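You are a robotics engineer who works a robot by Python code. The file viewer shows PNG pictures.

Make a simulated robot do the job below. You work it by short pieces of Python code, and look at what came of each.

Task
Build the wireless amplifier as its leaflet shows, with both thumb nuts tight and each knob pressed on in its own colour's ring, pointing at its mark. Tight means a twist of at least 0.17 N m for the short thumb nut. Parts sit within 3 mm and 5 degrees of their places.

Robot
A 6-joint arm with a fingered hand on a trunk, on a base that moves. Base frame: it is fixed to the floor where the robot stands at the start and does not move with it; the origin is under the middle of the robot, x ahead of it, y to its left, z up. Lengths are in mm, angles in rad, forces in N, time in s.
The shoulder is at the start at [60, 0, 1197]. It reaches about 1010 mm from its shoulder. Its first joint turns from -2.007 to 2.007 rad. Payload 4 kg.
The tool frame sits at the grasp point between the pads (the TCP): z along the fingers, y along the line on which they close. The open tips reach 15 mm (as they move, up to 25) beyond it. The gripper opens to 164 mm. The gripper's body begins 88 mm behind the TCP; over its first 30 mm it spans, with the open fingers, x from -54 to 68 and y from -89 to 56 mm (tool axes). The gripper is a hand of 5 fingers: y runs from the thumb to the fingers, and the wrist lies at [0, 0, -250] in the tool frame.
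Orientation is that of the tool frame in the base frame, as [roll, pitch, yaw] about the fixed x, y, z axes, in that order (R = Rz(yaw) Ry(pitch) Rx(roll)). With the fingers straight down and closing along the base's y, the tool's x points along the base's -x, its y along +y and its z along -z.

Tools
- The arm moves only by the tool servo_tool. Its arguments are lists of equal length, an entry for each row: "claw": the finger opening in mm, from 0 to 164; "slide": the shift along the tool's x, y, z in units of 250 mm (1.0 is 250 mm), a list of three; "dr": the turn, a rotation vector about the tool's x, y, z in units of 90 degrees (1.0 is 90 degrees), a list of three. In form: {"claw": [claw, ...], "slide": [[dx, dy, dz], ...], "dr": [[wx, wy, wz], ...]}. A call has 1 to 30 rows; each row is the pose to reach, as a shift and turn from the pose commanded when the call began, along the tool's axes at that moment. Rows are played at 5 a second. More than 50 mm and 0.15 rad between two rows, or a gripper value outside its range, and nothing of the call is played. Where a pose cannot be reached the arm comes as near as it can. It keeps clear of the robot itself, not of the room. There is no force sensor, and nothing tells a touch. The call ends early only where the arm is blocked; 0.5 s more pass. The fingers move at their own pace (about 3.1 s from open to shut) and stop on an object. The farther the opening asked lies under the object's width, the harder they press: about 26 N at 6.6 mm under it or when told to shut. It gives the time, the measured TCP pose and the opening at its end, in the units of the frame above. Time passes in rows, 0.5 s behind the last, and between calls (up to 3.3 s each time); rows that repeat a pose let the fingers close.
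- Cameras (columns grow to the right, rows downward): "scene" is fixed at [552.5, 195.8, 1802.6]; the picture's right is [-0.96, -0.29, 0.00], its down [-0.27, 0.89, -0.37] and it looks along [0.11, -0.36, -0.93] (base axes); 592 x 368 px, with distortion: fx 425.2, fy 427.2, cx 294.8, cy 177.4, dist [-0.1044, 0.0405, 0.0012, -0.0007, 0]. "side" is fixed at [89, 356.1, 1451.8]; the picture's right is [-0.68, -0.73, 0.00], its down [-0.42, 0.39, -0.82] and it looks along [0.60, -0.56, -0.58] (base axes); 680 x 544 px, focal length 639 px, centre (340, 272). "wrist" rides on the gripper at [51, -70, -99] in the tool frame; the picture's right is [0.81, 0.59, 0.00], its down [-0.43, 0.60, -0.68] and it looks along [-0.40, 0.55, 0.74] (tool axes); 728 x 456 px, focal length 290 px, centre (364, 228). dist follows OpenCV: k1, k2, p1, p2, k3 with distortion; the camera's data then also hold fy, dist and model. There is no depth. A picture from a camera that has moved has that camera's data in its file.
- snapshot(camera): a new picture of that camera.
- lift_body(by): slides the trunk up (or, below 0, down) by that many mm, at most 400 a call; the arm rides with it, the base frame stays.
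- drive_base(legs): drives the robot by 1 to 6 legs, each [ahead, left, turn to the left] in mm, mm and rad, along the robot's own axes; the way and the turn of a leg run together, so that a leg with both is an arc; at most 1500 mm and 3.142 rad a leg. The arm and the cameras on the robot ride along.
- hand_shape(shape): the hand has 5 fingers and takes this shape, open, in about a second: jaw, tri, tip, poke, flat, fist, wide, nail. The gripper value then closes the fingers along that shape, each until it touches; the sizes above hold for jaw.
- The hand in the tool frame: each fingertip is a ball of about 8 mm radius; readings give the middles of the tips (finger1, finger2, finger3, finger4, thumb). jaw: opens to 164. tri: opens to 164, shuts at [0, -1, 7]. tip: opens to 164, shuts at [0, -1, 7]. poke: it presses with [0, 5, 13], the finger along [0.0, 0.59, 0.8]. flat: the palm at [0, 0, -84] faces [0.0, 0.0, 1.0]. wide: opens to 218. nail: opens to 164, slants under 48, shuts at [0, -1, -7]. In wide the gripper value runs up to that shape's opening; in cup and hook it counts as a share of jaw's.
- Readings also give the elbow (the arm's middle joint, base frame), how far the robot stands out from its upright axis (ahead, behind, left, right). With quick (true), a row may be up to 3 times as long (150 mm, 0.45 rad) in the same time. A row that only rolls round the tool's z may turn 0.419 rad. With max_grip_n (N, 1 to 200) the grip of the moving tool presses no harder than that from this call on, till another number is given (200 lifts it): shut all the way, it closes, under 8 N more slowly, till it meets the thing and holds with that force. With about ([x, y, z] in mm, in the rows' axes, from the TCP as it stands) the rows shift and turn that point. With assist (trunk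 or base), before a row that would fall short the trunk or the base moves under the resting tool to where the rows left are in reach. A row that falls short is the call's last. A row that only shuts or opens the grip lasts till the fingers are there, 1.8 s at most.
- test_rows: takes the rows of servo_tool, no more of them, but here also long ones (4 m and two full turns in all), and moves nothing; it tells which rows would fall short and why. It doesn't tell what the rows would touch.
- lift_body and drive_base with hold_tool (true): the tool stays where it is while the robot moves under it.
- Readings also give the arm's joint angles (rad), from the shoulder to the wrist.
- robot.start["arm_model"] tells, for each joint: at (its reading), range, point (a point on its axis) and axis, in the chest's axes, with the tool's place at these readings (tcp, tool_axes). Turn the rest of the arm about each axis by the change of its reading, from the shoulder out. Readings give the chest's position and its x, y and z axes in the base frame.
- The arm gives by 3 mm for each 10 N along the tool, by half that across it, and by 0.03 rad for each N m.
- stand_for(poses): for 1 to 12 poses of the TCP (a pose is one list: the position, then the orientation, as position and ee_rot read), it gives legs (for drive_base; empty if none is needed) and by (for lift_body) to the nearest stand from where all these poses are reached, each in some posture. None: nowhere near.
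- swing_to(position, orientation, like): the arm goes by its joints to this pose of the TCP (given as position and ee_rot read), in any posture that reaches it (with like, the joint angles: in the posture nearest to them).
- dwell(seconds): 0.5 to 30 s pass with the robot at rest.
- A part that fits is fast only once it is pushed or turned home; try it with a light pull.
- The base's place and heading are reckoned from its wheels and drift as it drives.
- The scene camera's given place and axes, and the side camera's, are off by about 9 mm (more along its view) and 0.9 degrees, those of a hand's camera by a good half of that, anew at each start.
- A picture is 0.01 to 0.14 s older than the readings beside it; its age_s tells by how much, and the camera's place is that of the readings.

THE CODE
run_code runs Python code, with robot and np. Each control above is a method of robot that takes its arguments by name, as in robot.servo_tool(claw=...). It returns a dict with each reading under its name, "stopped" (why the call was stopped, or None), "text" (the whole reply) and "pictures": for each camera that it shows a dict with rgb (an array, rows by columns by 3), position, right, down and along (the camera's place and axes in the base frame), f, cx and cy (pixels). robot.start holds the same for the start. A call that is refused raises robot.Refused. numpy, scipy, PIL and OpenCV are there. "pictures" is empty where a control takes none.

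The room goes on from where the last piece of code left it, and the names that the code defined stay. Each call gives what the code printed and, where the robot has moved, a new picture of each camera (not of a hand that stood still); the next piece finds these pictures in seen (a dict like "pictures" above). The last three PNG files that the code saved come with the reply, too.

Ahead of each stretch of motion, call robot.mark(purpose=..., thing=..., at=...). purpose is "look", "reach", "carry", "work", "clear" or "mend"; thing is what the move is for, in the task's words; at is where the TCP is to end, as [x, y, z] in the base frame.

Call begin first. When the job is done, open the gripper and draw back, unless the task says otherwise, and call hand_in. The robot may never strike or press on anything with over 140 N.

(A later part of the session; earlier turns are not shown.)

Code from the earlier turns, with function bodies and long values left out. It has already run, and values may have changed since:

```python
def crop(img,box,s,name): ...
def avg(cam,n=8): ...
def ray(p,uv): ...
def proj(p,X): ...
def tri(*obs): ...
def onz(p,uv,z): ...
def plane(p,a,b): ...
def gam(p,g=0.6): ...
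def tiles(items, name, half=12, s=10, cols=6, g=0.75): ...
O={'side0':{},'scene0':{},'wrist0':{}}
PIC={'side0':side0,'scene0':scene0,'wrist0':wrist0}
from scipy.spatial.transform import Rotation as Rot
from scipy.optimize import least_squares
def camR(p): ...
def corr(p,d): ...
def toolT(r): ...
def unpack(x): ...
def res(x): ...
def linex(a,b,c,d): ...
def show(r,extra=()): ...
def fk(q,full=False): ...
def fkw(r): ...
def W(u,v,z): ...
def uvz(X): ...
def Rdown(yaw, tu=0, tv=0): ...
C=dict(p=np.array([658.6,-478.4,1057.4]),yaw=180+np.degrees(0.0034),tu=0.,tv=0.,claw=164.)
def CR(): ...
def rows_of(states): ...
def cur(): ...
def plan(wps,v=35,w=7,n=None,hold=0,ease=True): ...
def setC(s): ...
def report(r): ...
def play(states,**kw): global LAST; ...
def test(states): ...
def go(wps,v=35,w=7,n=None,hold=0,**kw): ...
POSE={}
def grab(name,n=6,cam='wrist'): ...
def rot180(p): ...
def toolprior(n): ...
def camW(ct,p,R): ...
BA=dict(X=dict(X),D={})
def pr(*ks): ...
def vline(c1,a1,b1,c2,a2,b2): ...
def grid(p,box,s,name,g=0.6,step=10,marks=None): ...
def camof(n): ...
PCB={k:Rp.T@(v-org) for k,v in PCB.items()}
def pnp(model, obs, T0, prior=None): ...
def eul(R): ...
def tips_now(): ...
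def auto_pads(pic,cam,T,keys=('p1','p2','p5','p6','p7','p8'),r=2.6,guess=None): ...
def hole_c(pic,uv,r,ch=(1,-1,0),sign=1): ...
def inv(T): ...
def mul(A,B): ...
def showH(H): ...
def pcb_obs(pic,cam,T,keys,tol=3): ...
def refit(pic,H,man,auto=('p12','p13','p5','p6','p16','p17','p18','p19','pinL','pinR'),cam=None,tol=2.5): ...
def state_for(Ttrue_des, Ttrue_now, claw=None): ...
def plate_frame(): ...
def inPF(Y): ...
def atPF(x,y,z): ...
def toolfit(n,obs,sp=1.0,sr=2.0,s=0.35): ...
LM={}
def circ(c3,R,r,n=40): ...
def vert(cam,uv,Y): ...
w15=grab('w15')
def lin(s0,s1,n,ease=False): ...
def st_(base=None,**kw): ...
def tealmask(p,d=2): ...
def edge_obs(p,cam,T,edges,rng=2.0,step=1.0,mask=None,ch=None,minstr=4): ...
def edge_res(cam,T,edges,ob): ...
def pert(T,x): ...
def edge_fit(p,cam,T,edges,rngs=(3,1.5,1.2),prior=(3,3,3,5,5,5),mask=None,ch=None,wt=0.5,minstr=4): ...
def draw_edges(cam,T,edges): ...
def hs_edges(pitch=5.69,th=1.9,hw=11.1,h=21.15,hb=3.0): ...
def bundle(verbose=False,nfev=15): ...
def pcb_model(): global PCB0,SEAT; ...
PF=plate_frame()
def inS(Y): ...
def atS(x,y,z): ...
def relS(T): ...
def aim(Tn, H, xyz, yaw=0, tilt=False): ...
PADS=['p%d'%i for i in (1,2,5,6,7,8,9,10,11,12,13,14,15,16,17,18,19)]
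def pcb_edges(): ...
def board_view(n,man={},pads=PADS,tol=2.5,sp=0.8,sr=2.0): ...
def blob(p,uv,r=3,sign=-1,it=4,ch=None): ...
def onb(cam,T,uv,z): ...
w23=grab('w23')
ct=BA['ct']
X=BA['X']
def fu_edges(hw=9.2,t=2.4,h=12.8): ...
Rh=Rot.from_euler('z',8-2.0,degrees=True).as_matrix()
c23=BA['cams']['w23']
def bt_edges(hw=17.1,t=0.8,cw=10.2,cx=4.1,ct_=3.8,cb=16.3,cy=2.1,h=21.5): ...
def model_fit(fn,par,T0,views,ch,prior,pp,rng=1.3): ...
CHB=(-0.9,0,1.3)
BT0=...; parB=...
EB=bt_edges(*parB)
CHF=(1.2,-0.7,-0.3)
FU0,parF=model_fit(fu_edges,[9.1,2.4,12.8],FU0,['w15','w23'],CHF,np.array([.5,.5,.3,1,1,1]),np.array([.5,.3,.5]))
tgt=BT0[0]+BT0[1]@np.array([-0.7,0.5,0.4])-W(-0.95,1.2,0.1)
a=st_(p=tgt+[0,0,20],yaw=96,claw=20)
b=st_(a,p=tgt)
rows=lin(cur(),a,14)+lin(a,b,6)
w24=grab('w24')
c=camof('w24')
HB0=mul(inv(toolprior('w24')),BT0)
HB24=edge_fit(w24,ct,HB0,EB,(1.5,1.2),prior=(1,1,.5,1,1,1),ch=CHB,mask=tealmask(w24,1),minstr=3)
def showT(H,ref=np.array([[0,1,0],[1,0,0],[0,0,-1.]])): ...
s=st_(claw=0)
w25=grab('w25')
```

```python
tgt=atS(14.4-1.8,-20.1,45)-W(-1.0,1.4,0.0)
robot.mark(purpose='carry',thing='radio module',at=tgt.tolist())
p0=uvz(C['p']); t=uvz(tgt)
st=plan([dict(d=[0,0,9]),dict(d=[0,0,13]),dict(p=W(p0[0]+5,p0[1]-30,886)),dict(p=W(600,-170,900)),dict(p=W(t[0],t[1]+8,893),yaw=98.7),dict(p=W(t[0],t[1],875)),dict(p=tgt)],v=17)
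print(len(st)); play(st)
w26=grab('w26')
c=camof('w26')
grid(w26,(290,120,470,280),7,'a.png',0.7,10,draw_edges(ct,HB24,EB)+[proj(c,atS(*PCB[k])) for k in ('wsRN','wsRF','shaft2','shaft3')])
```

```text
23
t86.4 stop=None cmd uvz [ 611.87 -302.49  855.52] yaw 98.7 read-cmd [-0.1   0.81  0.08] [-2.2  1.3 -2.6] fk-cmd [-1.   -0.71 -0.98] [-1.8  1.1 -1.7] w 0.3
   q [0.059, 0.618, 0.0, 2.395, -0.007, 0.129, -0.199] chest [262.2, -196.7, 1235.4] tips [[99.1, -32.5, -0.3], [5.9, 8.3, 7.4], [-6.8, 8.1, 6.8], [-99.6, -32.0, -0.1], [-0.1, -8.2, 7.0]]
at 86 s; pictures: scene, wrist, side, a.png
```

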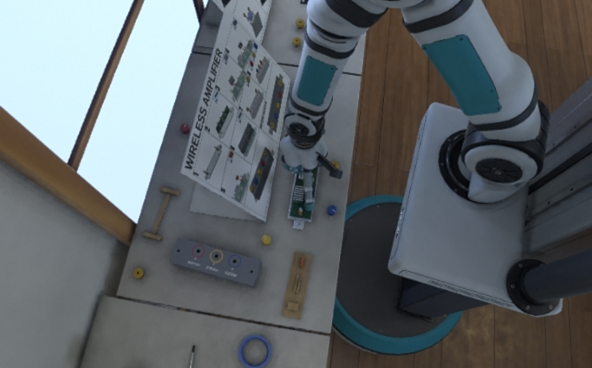

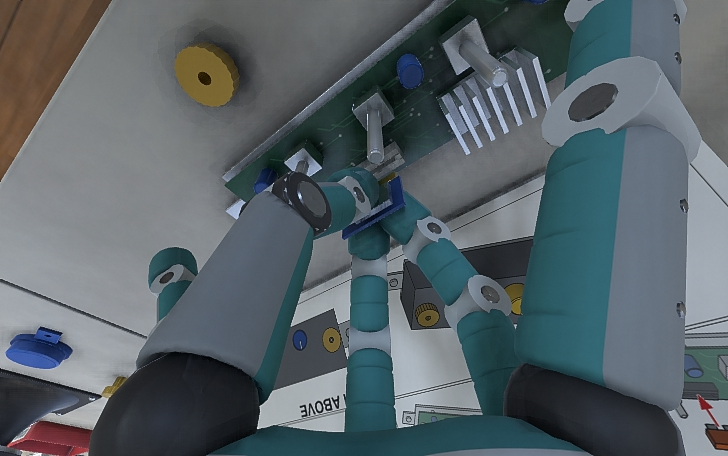

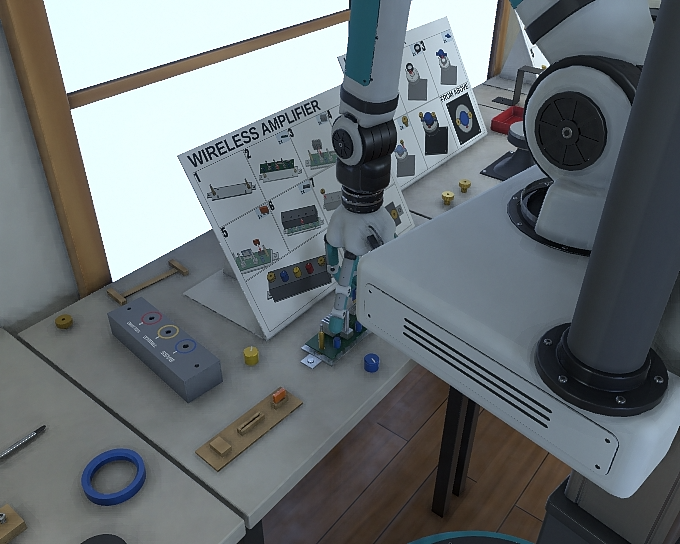

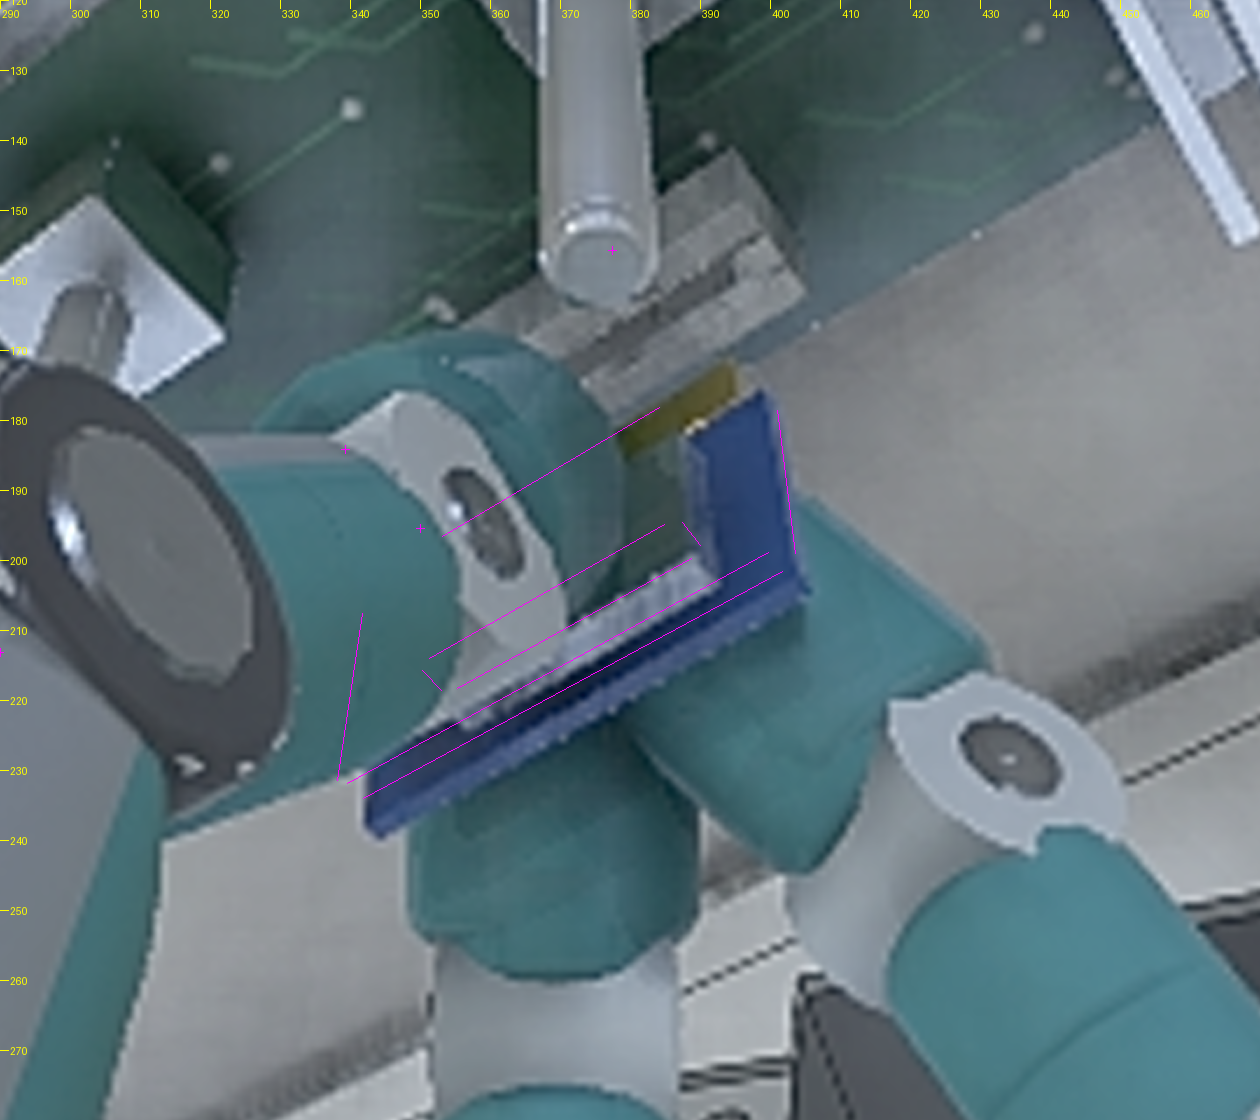

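```python
tiles([(k,w26,proj(c,atS(*PCB[k]))) for k in ('shaft1','shaft2','pot1b','pot3a','pot3b','pot3c','pcbRN','p1','p2','p5')]+[(k,w26,proj(c,BA['X'][k])) for k in ('plFR','lfA','lfB','lfS','nutA','tabFRa')],'b.png',half=8,s=11,cols=8,g=0.8)
hw,t_,cw,cx,ct_,cb,cy=parB
BTm=dict(TLF=np.array([t_,hw,0]),TRF=np.array([t_,-hw,0]),TRN=np.array([-t_,-hw,0]),BLN=np.array([-t_,hw,-21.4]),cLN=np.array([-cx,cy+cw,-ct_]),cLF=np.array([-t_,cy+cw,-ct_]),cB=np.array([-cx,cy+cw,-cb]))
def pr_prior(H0,sp,sr): return lambda p,R: np.r_[(p-H0[0])/np.array(sp),np.degrees(Rot.from_matrix(H0[1].T@R).as_rotvec())/np.array(sr)]*0.4
HBs=(HB0[0]+[0,2.5,0],HB0[1])
HB=pnp(BTm,[(ct,dict(TLF=(405.8,204.8),TRF=(344,239.9),TRN=(341.9,237.8),BLN=(398.3,175.6),cLN=(389.7,199.3),cLF=(392.8,203.3),cB=(387.7,182.2)))],HBs,pr_prior(HBs,(1,2,.7),(2,4,3))); showT(HB)
EB2=[EB[0],EB[8],((t_,hw,-20),(t_,hw,-1),0),((-t_,-hw,-6),(-t_,-hw,-1),0),((-cx,2,-ct_),(-cx,cy+cw-1,-ct_),0),((-t_,-6,-ct_),(-t_,cy+cw-1,-ct_),0),EB[6],((-cx,cy+cw-5,-cb),(-cx,cy+cw-.5,-cb),0),((-t_,hw-4,-21.4),(-t_,hw-.5,-21.4),0)]
HB=edge_fit(w26,ct,HB,EB2,(1.3,1.0),prior=(1,1,.5,1,2,2),ch=CHB,minstr=3); showT(HB)
grid(w26,(335,140,420,245),12,'a.png',0.7,5,draw_edges(ct,HB,EB2))
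```

```text
pnp res [ 0.3  0.3  0.   0.  -0.   0.2  0.7  0.3 -0.5 -0.4  0.2  0.1 -0.8 -0.6 -0.4  0.2  0.3 -0.4  0.1  0. ]
in tool [-1.01  3.41  0.33] [-1.22 -0.26  0.58]
edges 218 rms 0.35 dx [ 0.24 -0.48 -0.69  0.64 -0.72  0.71] +- [0.18 0.31 0.44 0.67 0.43 0.49]
in tool [-0.77  2.93 -0.37] [-0.59 -0.97  1.31]
at 86 s; pictures: b.png, a.png
```

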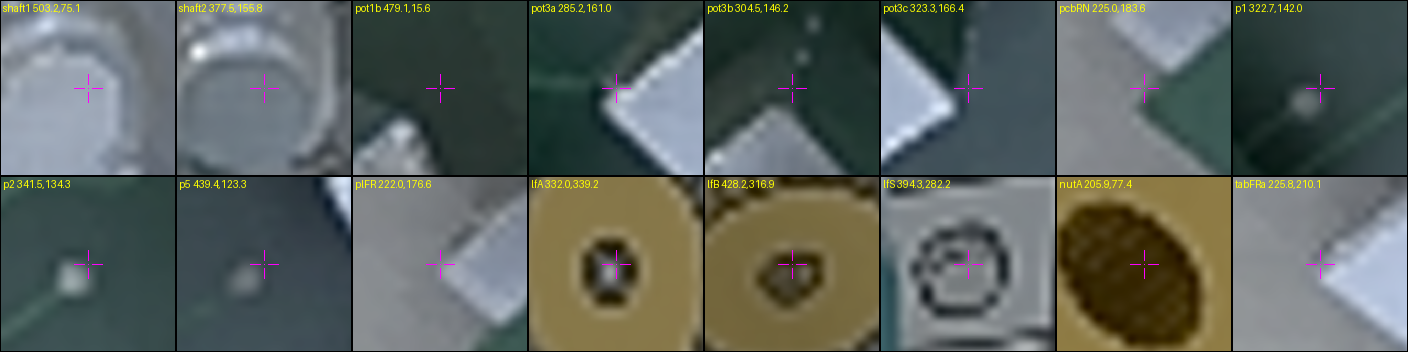

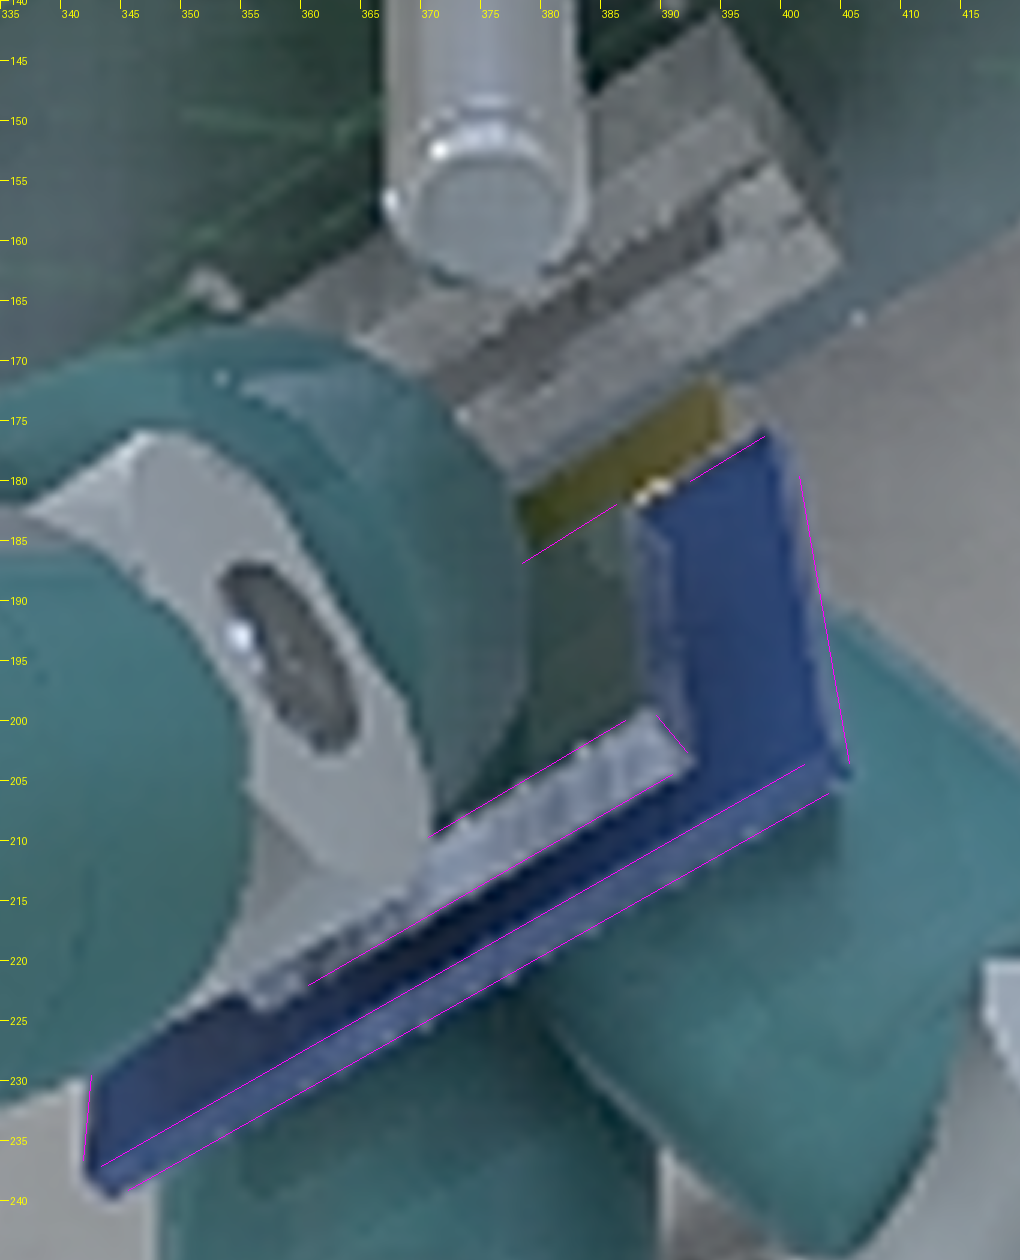

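```python
def board_now(n,man,stat,pads=PADS,sp=0.8,sr=2.0,free=1.0):
    global SEAT
    p=PIC[n]; p0,R0=toolprior(n); S0=SEAT; red=p['rgb'][...,0].astype(float)
    def T(x): return p0+x[:3],Rot.from_rotvec(x[3:6]/1000).as_matrix()@R0
    def B(x): return S0[0]+[x[6],x[7],0],Rot.from_rotvec([0,0,x[8]/100]).as_matrix()@S0[1]
    def solve(o,x):
        def f(x):
            c=camW(BA['ct'],*T(x)); b=B(x)
            Y=[b[0]+b[1]@PCB[k] for k in o]+[BA['X'][k] if k in BA['X'] else LM[k] for k in stat]
            sg=np.array([0.2 if k in PADS else 0.35 for k in o]+[0.35]*len(stat))
            return np.r_[((np.atleast_2d(proj(c,Y))-np.array(list(o.values())+list(stat.values())))/sg[:,None]).ravel(),x[:3]/sp,x[3:6]/sr,x[6:]/free]
        return least_squares(f,x,loss='soft_l1',f_scale=1.5)
    x=solve(man,np.zeros(9)).x
    for tl in (1.5,0.8):
        c=camW(BA['ct'],*T(x)); b_=B(x); o={}
        for k in pads:
            uv=proj(c,b_[0]+b_[1]@PCB[k])
            if not(8<uv[0]<720 and 8<uv[1]<448): continue
            b=blob(p,uv,2.4,1,it=6,ch=(1,0,0))
            if not np.all(np.isfinite(b)) or np.linalg.norm(b-uv)>tl: continue
            i,j=int(b[1]),int(b[0]); md=np.median(p['rgb'][i-4:i+5,j-4:j+5].reshape(-1,3).astype(float),0)
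            if red[i,j]-md[0]>12 and md[1]>md[0]*1.05 and md[1]>md[2]*0.97: o[k]=b
        o.update(man); so=solve(o,x); x=so.x
    print({k:tuple((so.fun[2*i:2*i+2]).round(1).tolist()) for i,k in enumerate(list(o)+list(stat))})
    Tt=T(x); SEAT=B(x)
    print('true-cmd',uvz(Tt[0]-POSE[n]['cmd'][:3]),(Rot.from_matrix(Tt[1]@Rdown(*POSE[n]['cmd'][3:6]).T).as_rotvec()*1000).round(1),'board in plate',inPF(SEAT[0]),eul(SEAT[1])[2]-eul(PF[1])[2])
    return Tt
Tn=board_now('w26',dict(shaft2=(376,158.2),shaft1=(500.8,78),pot1b=(475.9,18.2),pot3a=(283.7,162.6),pot3b=(303.3,147.8),pot3c=(322.3,168.1),pcbRN=(224.2,185.2)),dict(plFR=(222.2,177.4),lfA=(331.4,339.9),lfB=(428,318),lfS=(393.8,282.8),nutA=(204.6,78.4),tabFRa=(225.7,211)))
c=camW(ct,*Tn)
print('socket LF',inS(onz(c,(405.2,161.4),SEAT[0][2]+7.6)),'LN',inS(onz(c,(396,148.3),SEAT[0][2]+7.6)),'bottom LN',inS(onz(c,(394.3,141.3),SEAT[0][2])))
print('module',*relS(mul(Tn,HB)))
o_,d_=ray(ct,(394.3,171.2)); Hi=inv(HB); o_=Hi[0]+Hi[1]@o_; d_=Hi[1]@d_; print('tab corner',o_+d_*(-t_-o_[0])/d_[0])
```

```text
{'p1': (-0.3, 1.4), 'p2': (0.0, 0.7), 'p7': (0.7, 0.1), 'p10': (0.4, -0.2), 'p12': (0.1, -0.1), 'p13': (-0.7, 1.2), 'p14': (0.7, -0.1), 'p16': (0.4, -0.2), 'p17': (0.1, -0.1), 'p18': (-0.0, -0.1), 'shaft2': (-1.1, -0.9), 'shaft1': (-1.3, -0.4), 'pot1b': (2.2, -0.2), 'pot3a': (0.7, -0.0), 'pot3b': (-0.4, 0.2), 'pot3c': (-1.0, -0.6), 'pcbRN': (-0.7, -0.6), 'plFR': (-2.1, 0.3), 'lfA': (0.9, -0.3), 'lfB': (-0.4, -1.4), 'lfS': (0.3, -0.1), 'nutA': (1.8, 0.4), 'tabFRa': (-1.1, -0.3)}
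true-cmd [-0.45  0.55 -0.82] [-0.9  0.8 -2.2] board in plate [-1.05 -0.37  0.91] -0.005662899464558113
socket LF [18.6  -1.39  7.6 ] LN [ 9.53 -1.35  7.6 ] bottom LN [ 9.33 -1.57 -0.  ]
module [ 16.03 -21.16  44.55] [-0.63 -0.9   1.19]
tab corner [ -0.8   14.72 -28.13]
at 86 s; pictures: none, as the robot has not moved
```

```python
TAB=(np.array([0,0,-28.1]),np.eye(3))
wp=aim(Tn,mul(HB,TAB),(14.25,-20.2,9.1)); print(uvz(wp['p']-C['p']),wp)
robot.mark(purpose='carry',thing='radio module',at=wp['p'].tolist())
go([wp],v=3,w=1)
w27=grab('w27'); c=camof('w27')
tiles([(k,w27,proj(c,atS(*PCB[k]))) for k in ('shaft1','shaft2','pot1b','pot3a','pot3b','pot3c','pcbRN','p2')]+[(k,w27,proj(c,BA['X'][k])) for k in ('plFR','lfA','lfB','lfS','nutA','tabFRa')],'b.png',half=8,s=11,cols=8,g=0.8)
HB=edge_fit(w27,ct,HB,EB2,(1.3,1.0),prior=(1,1,.2,.7,1,1),ch=CHB,minstr=3); showT(HB)
grid(w27,(335,140,420,245),12,'a.png',0.7,5)
```

```text
[-2.22  1.3  -7.35] {'p': array([ 645.63, -213.41,  848.17]), 'yaw': np.float64(97.51622714724085), 'tu': np.float64(-0.00018985214398872265), 'tv': np.float64(7.232796871764306e-05)}
t87.6 stop=None cmd uvz [ 609.65 -301.19  848.17] yaw 97.5 read-cmd [-0.33  1.47 -0.77] [-1.6  4.4  3. ] fk-cmd [-1.28 -0.17 -0.94] [-2.9  3.1  2.9] w 0.3
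   q [0.054, 0.641, 0.0, 2.393, -0.019, 0.11, -0.166] chest [262.2, -196.7, 1235.4] tips [[99.1, -32.5, -0.3], [5.9, 8.3, 7.4], [-6.8, 8.1, 6.8], [-99.6, -32.0, -0.1], [-0.1, -8.2, 7.0]]
edges 217 rms 0.31 dx [-0.02 -0.14 -0.2   0.53 -0.48  0.45] +- [0.13 0.18 0.25 0.49 0.38 0.34]
in tool [-0.79  2.79 -0.56] [-0.07 -1.45  1.76]
at 88 s; pictures: scene, wrist, side, b.png, a.png
```

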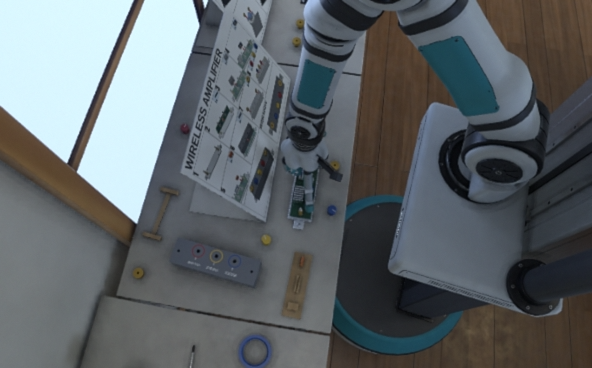

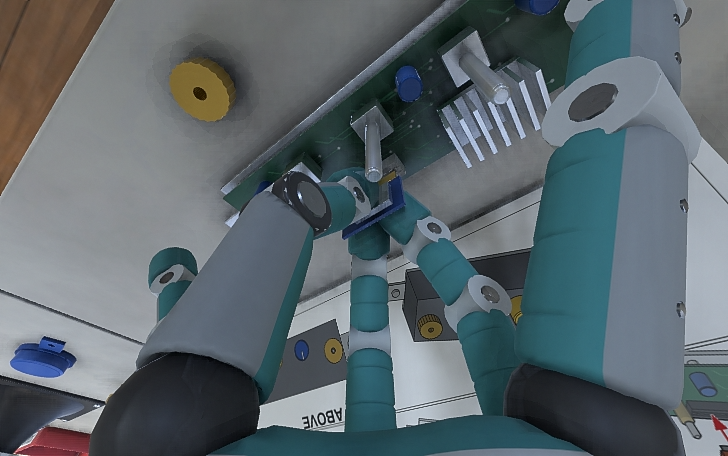

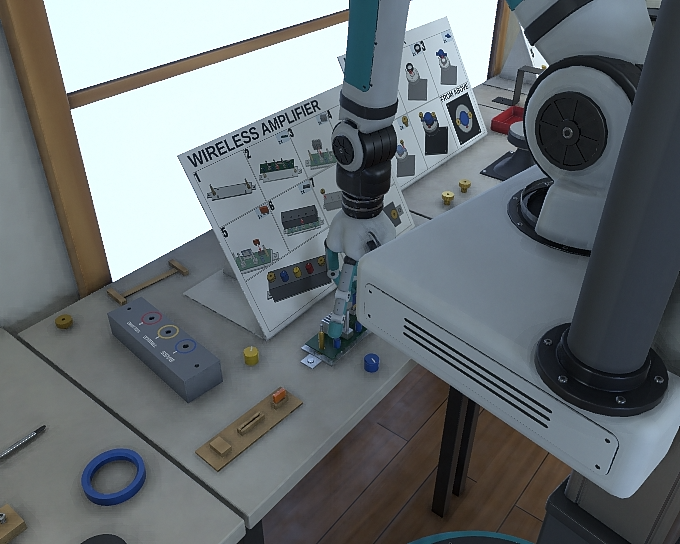

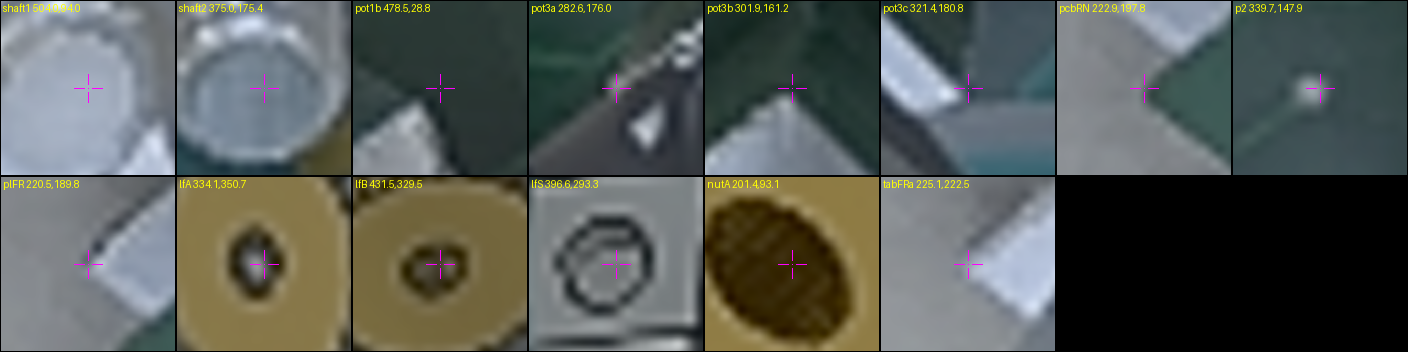

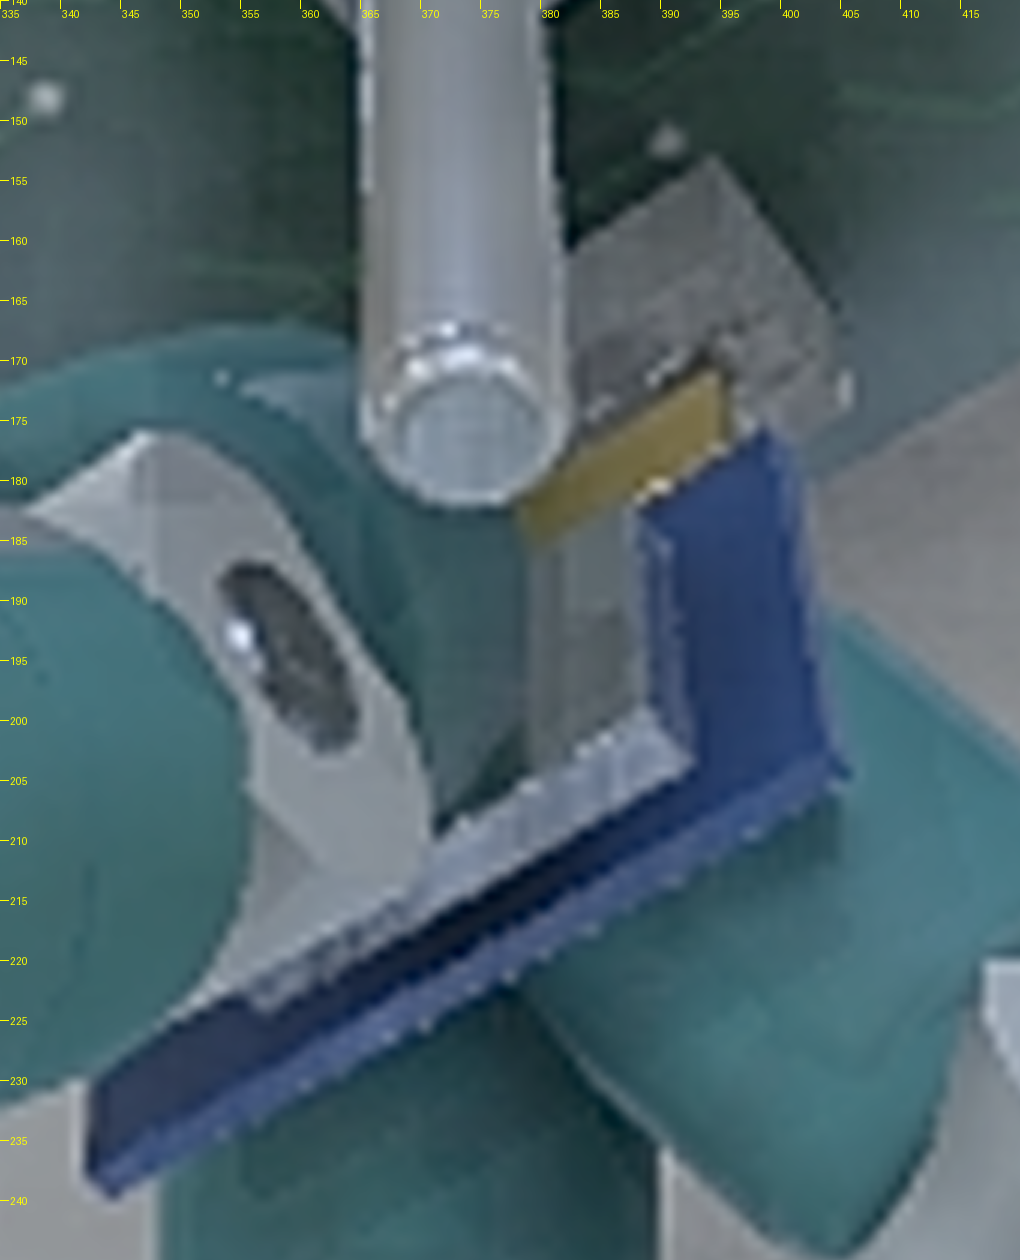

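```python
Tn=board_now('w27',dict(shaft2=(374.4,176.5),shaft1=(502.3,96.2),pot1b=(476.8,29.8),pot3b=(301.5,161.7),pot3c=(321,181.9),pcbRN=(222.8,198.2)),dict(plFR=(220.5,189.8),lfA=(333.4,350.7),lfB=(431,329.9),lfS=(395.5,293.4),nutA=(200.2,93.5),tabFRa=(225.1,222.6)),free=0.2)
now=relS(mul(Tn,mul(HB,TAB))); print('tab',*now)
d=SEAT[1]@np.array([14.25-now[0][0],-20.2-now[0][1],0]); print(d)
```

```text
{'p1': (0.2, 0.8), 'p7': (0.7, 0.7), 'p10': (0.0, 0.1), 'p12': (-0.3, 1.0), 'p14': (0.9, 0.1), 'p16': (0.3, 0.6), 'p17': (0.8, -0.9), 'p18': (0.3, -0.1), 'shaft2': (-1.6, -0.8), 'shaft1': (-1.2, -2.5), 'pot1b': (0.3, 0.5), 'pot3b': (-0.8, 0.3), 'pot3c': (-0.8, -1.9), 'pcbRN': (-1.0, 0.1), 'plFR': (-1.7, 0.8), 'lfA': (0.6, -0.5), 'lfB': (-0.8, -1.7), 'lfS': (1.2, -0.5), 'nutA': (1.5, 0.4), 'tabFRa': (-1.4, 0.2)}
true-cmd [-0.63  1.26 -0.41] [-2.   2.2  3.8] board in plate [-1.   -0.43  0.91] 0.039262135459975034
tab [ 14.06 -19.21   9.7 ] [-0.16 -1.29  0.76]
[ 0.33 -0.95  0.  ]
at 88 s; pictures: none, as the robot has not moved
```

```python
robot.mark(purpose='work',thing='radio module',at=(C['p']+[0,0,-13]).tolist())
a=st_(d=SEAT[1]@np.array([0.2,-0.4,-0.5]),yaw=C['yaw']-0.5); b=st_(a,d=[0,0,-6])
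play([a]+lin(a,b,5))
w28=grab('w28'); c=camof('w28')
grid(w28,(335,140,420,245),12,'a.png',0.7,5)
```

```text
t89.0 stop=None cmd uvz [ 609.86 -301.58  841.67] yaw 97.0 read-cmd [-2.22  2.1   0.73] [-3.4  3.2  3.7] fk-cmd [-0.81 -0.26  1.47] [-3.9  1.8  4.6] w 0.3
   q [0.054, 0.656, 0.0, 2.386, -0.03, 0.101, -0.148] chest [261.9, -196.8, 1235.5] tips [[99.1, -32.5, -0.3], [5.9, 8.3, 7.4], [-6.8, 8.1, 6.8], [-99.6, -32.0, -0.1], [-0.1, -8.2, 7.0]]
at 89 s; pictures: scene, wrist, side, a.png
```

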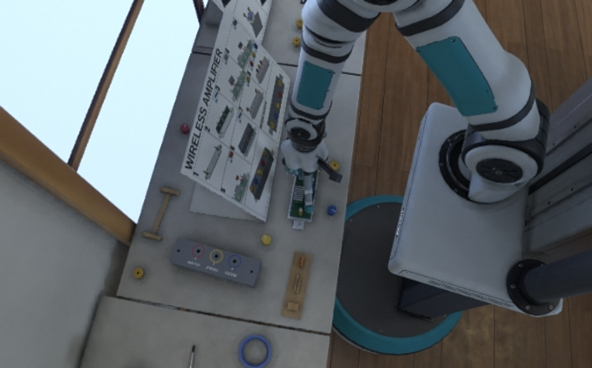

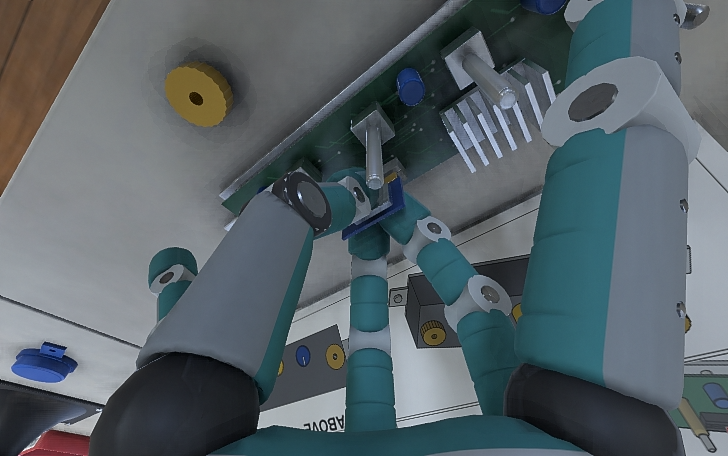

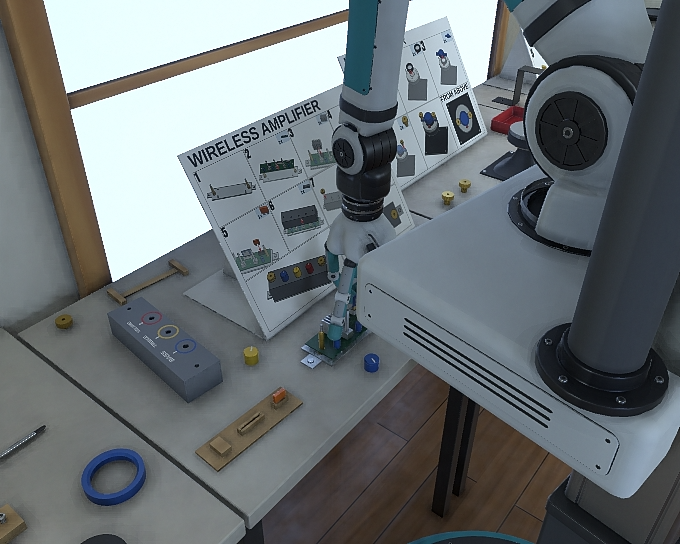

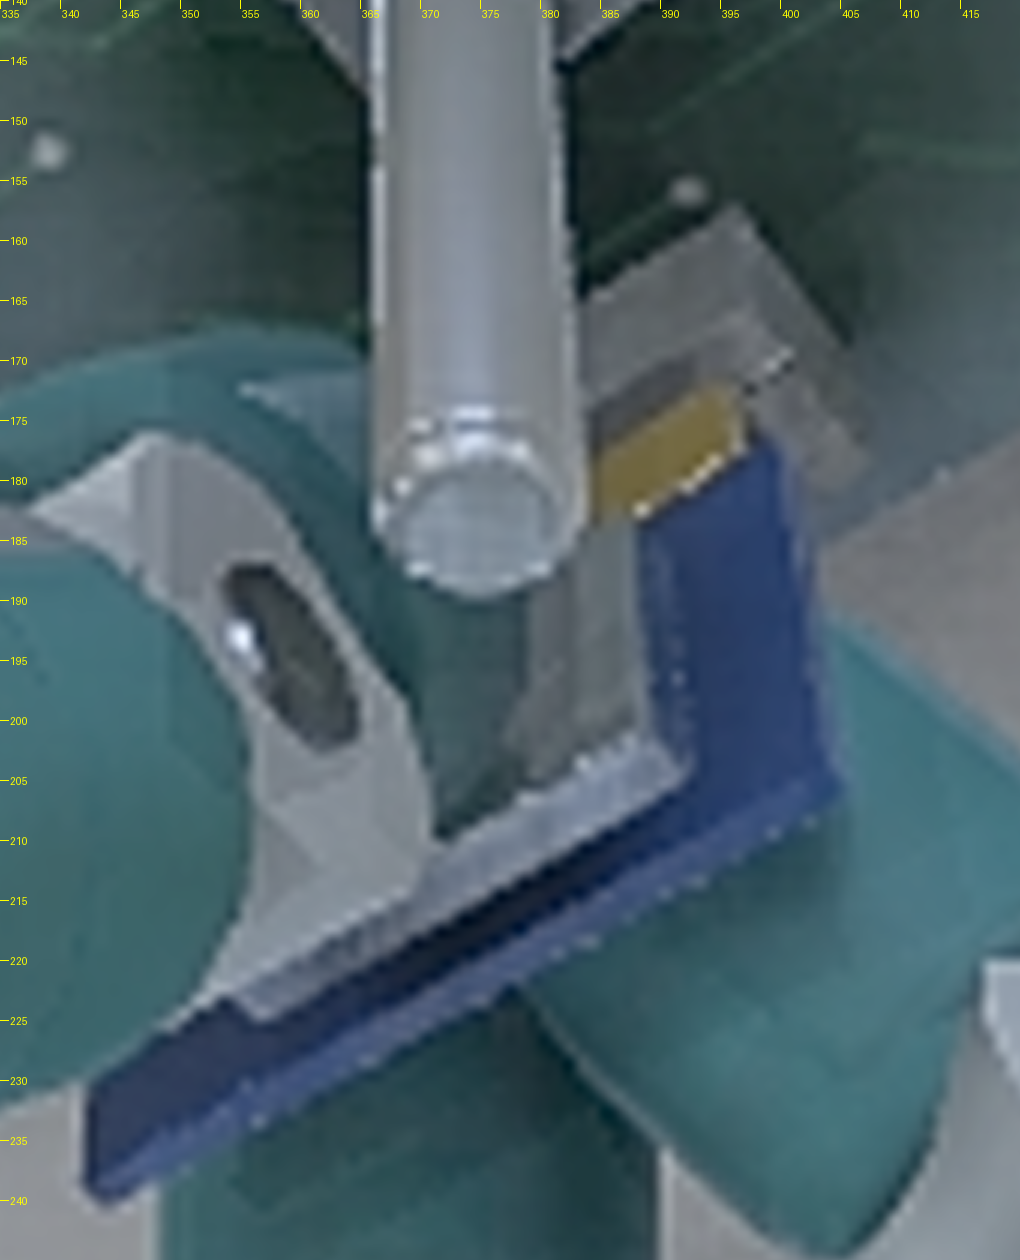

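```python
tiles([(k,w28,proj(c,atS(*PCB[k]))) for k in ('shaft1','shaft2','pot1b','pot3b','pcbRN','p2')]+[(k,w28,proj(c,BA['X'][k])) for k in ('plFR','lfA','lfB','lfS','nutA','tabFRa')],'b.png',half=8,s=11,cols=6,g=0.8)
HB28=edge_fit(w28,ct,HB,EB2,(2,1.3,1.0),prior=(.3,.3,1,1,1,1),ch=CHB,minstr=3); showT(HB28)
Tn=board_now('w28',dict(shaft2=(374.7,183.4),p2=blob(w28,(339,152.6),2.4,1)),dict(nutA=blob(w28,(196.5,98.3),9),lfA=blob(w28,proj(c,BA['X']['lfA']),4.5),lfB=blob(w28,proj(c,BA['X']['lfB']),4.5)),free=0.5,sp=1.2)
print('tab',*relS(mul(Tn,mul(HB28,TAB))))
c=camW(ct,*Tn)
sock=[proj(c,[atS(*a),atS(*b)]) for a,b in (((9.55,-1.3,7.6),(9.55,-39,7.6)),((19,-1.3,7.6),(19,-39,7.6)),((9.55,-1.3,7.6),(19,-1.3,7.6)),((9.55,-1.3,0),(9.55,-39,0)))]
grid(w28,(365,145,420,200),18,'a.png',0.6,5,sock)
```

```text
edges 216 rms 0.36 dx [-0.73  0.26 -0.23  1.08 -0.96  0.36] +- [0.15 0.26 0.35 0.53 0.41 0.36]
in tool [-1.52  3.04 -0.79] [ 1.   -2.41  2.11]
{'p1': (-0.0, 0.5), 'p7': (-0.4, -0.4), 'p10': (0.3, -0.2), 'p12': (-0.2, 0.3), 'p14': (0.4, 0.1), 'p16': (0.5, -0.2), 'p18': (0.2, 0.1), 'shaft2': (-0.2, -0.3), 'p2': (-1.0, 0.4), 'nutA': (0.6, -0.2), 'lfA': (0.4, 0.4), 'lfB': (-1.4, -1.7)}
true-cmd [-0.9   1.36  1.31] [-2.3  3.2  3.6] board in plate [-1.01 -0.25  0.91] -0.03719693657312173
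tab [ 14.7  -19.9    5.17] [ 0.9  -2.2   0.68]
at 89 s; pictures: b.png, a.png
```

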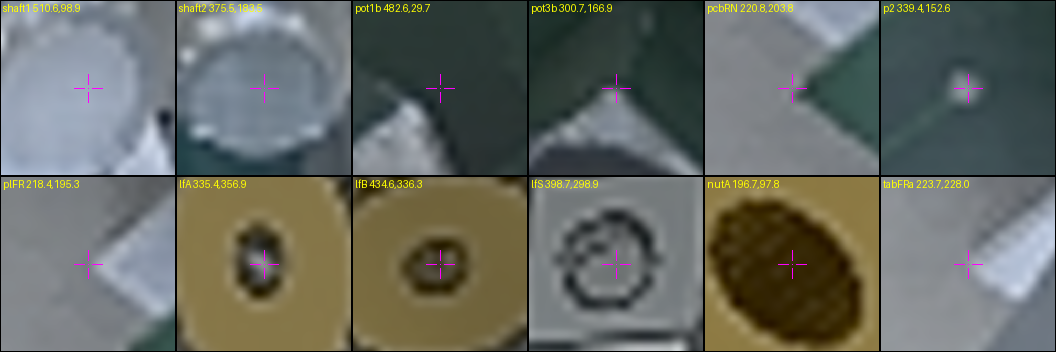

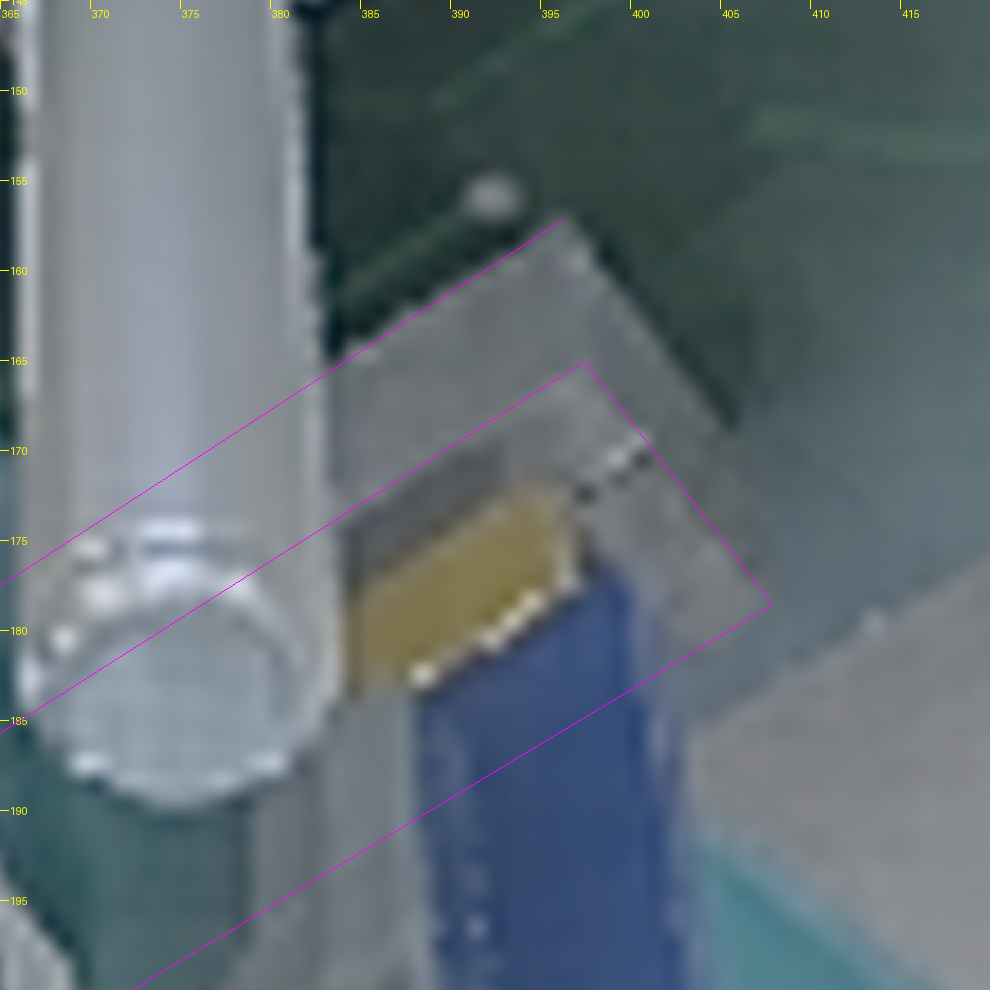

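```python
b=st_(d=[0,0,-7.0]); play(lin(cur(),b,6)+[b])
w29=grab('w29'); c=camof('w29')
HB29=edge_fit(w29,ct,HB28,EB2,(3,2,1.3,1.0),prior=(.5,.5,1.5,1,1,1),ch=CHB,minstr=3); showT(HB29)
grid(w29,(335,140,420,245),12,'a.png',0.7,5,draw_edges(ct,HB29,EB2))
tiles([(k,w29,proj(c,atS(*PCB[k]))) for k in ('shaft1','shaft2','pot1b','pot3b','pcbRN','p2')]+[(k,w29,proj(c,BA['X'][k])) for k in ('plFR','lfA','lfB','lfS','nutA','tabFRa')],'b.png',half=8,s=11,cols=6,g=0.8)
```

```text
t90.5 stop=None cmd uvz [ 609.86 -301.58  834.67] yaw 97.0 read-cmd [0.55 1.71 7.23] [-3.2  1.2  3.7] fk-cmd [-0.32  1.19  8.26] [-3.7 -1.   2.7] w 1.6
   q [0.056, 0.665, 0.0, 2.382, -0.028, 0.094, -0.15] chest [261.1, -194.7, 1237.6] tips [[99.1, -32.5, -0.3], [5.9, 8.3, 7.4], [-6.0, 8.1, 6.0], [-99.6, -32.0, -0.1], [-0.2, -7.3, 7.2]]
edges 218 rms 0.35 dx [-0.44  0.4  -1.59  1.02  0.86  0.52] +- [0.15 0.3  0.41 0.47 0.38 0.33]
in tool [-1.96  3.45 -2.38] [ 2.   -1.57  2.65]
at 90 s; pictures: scene, wrist, side, a.png, b.png
```

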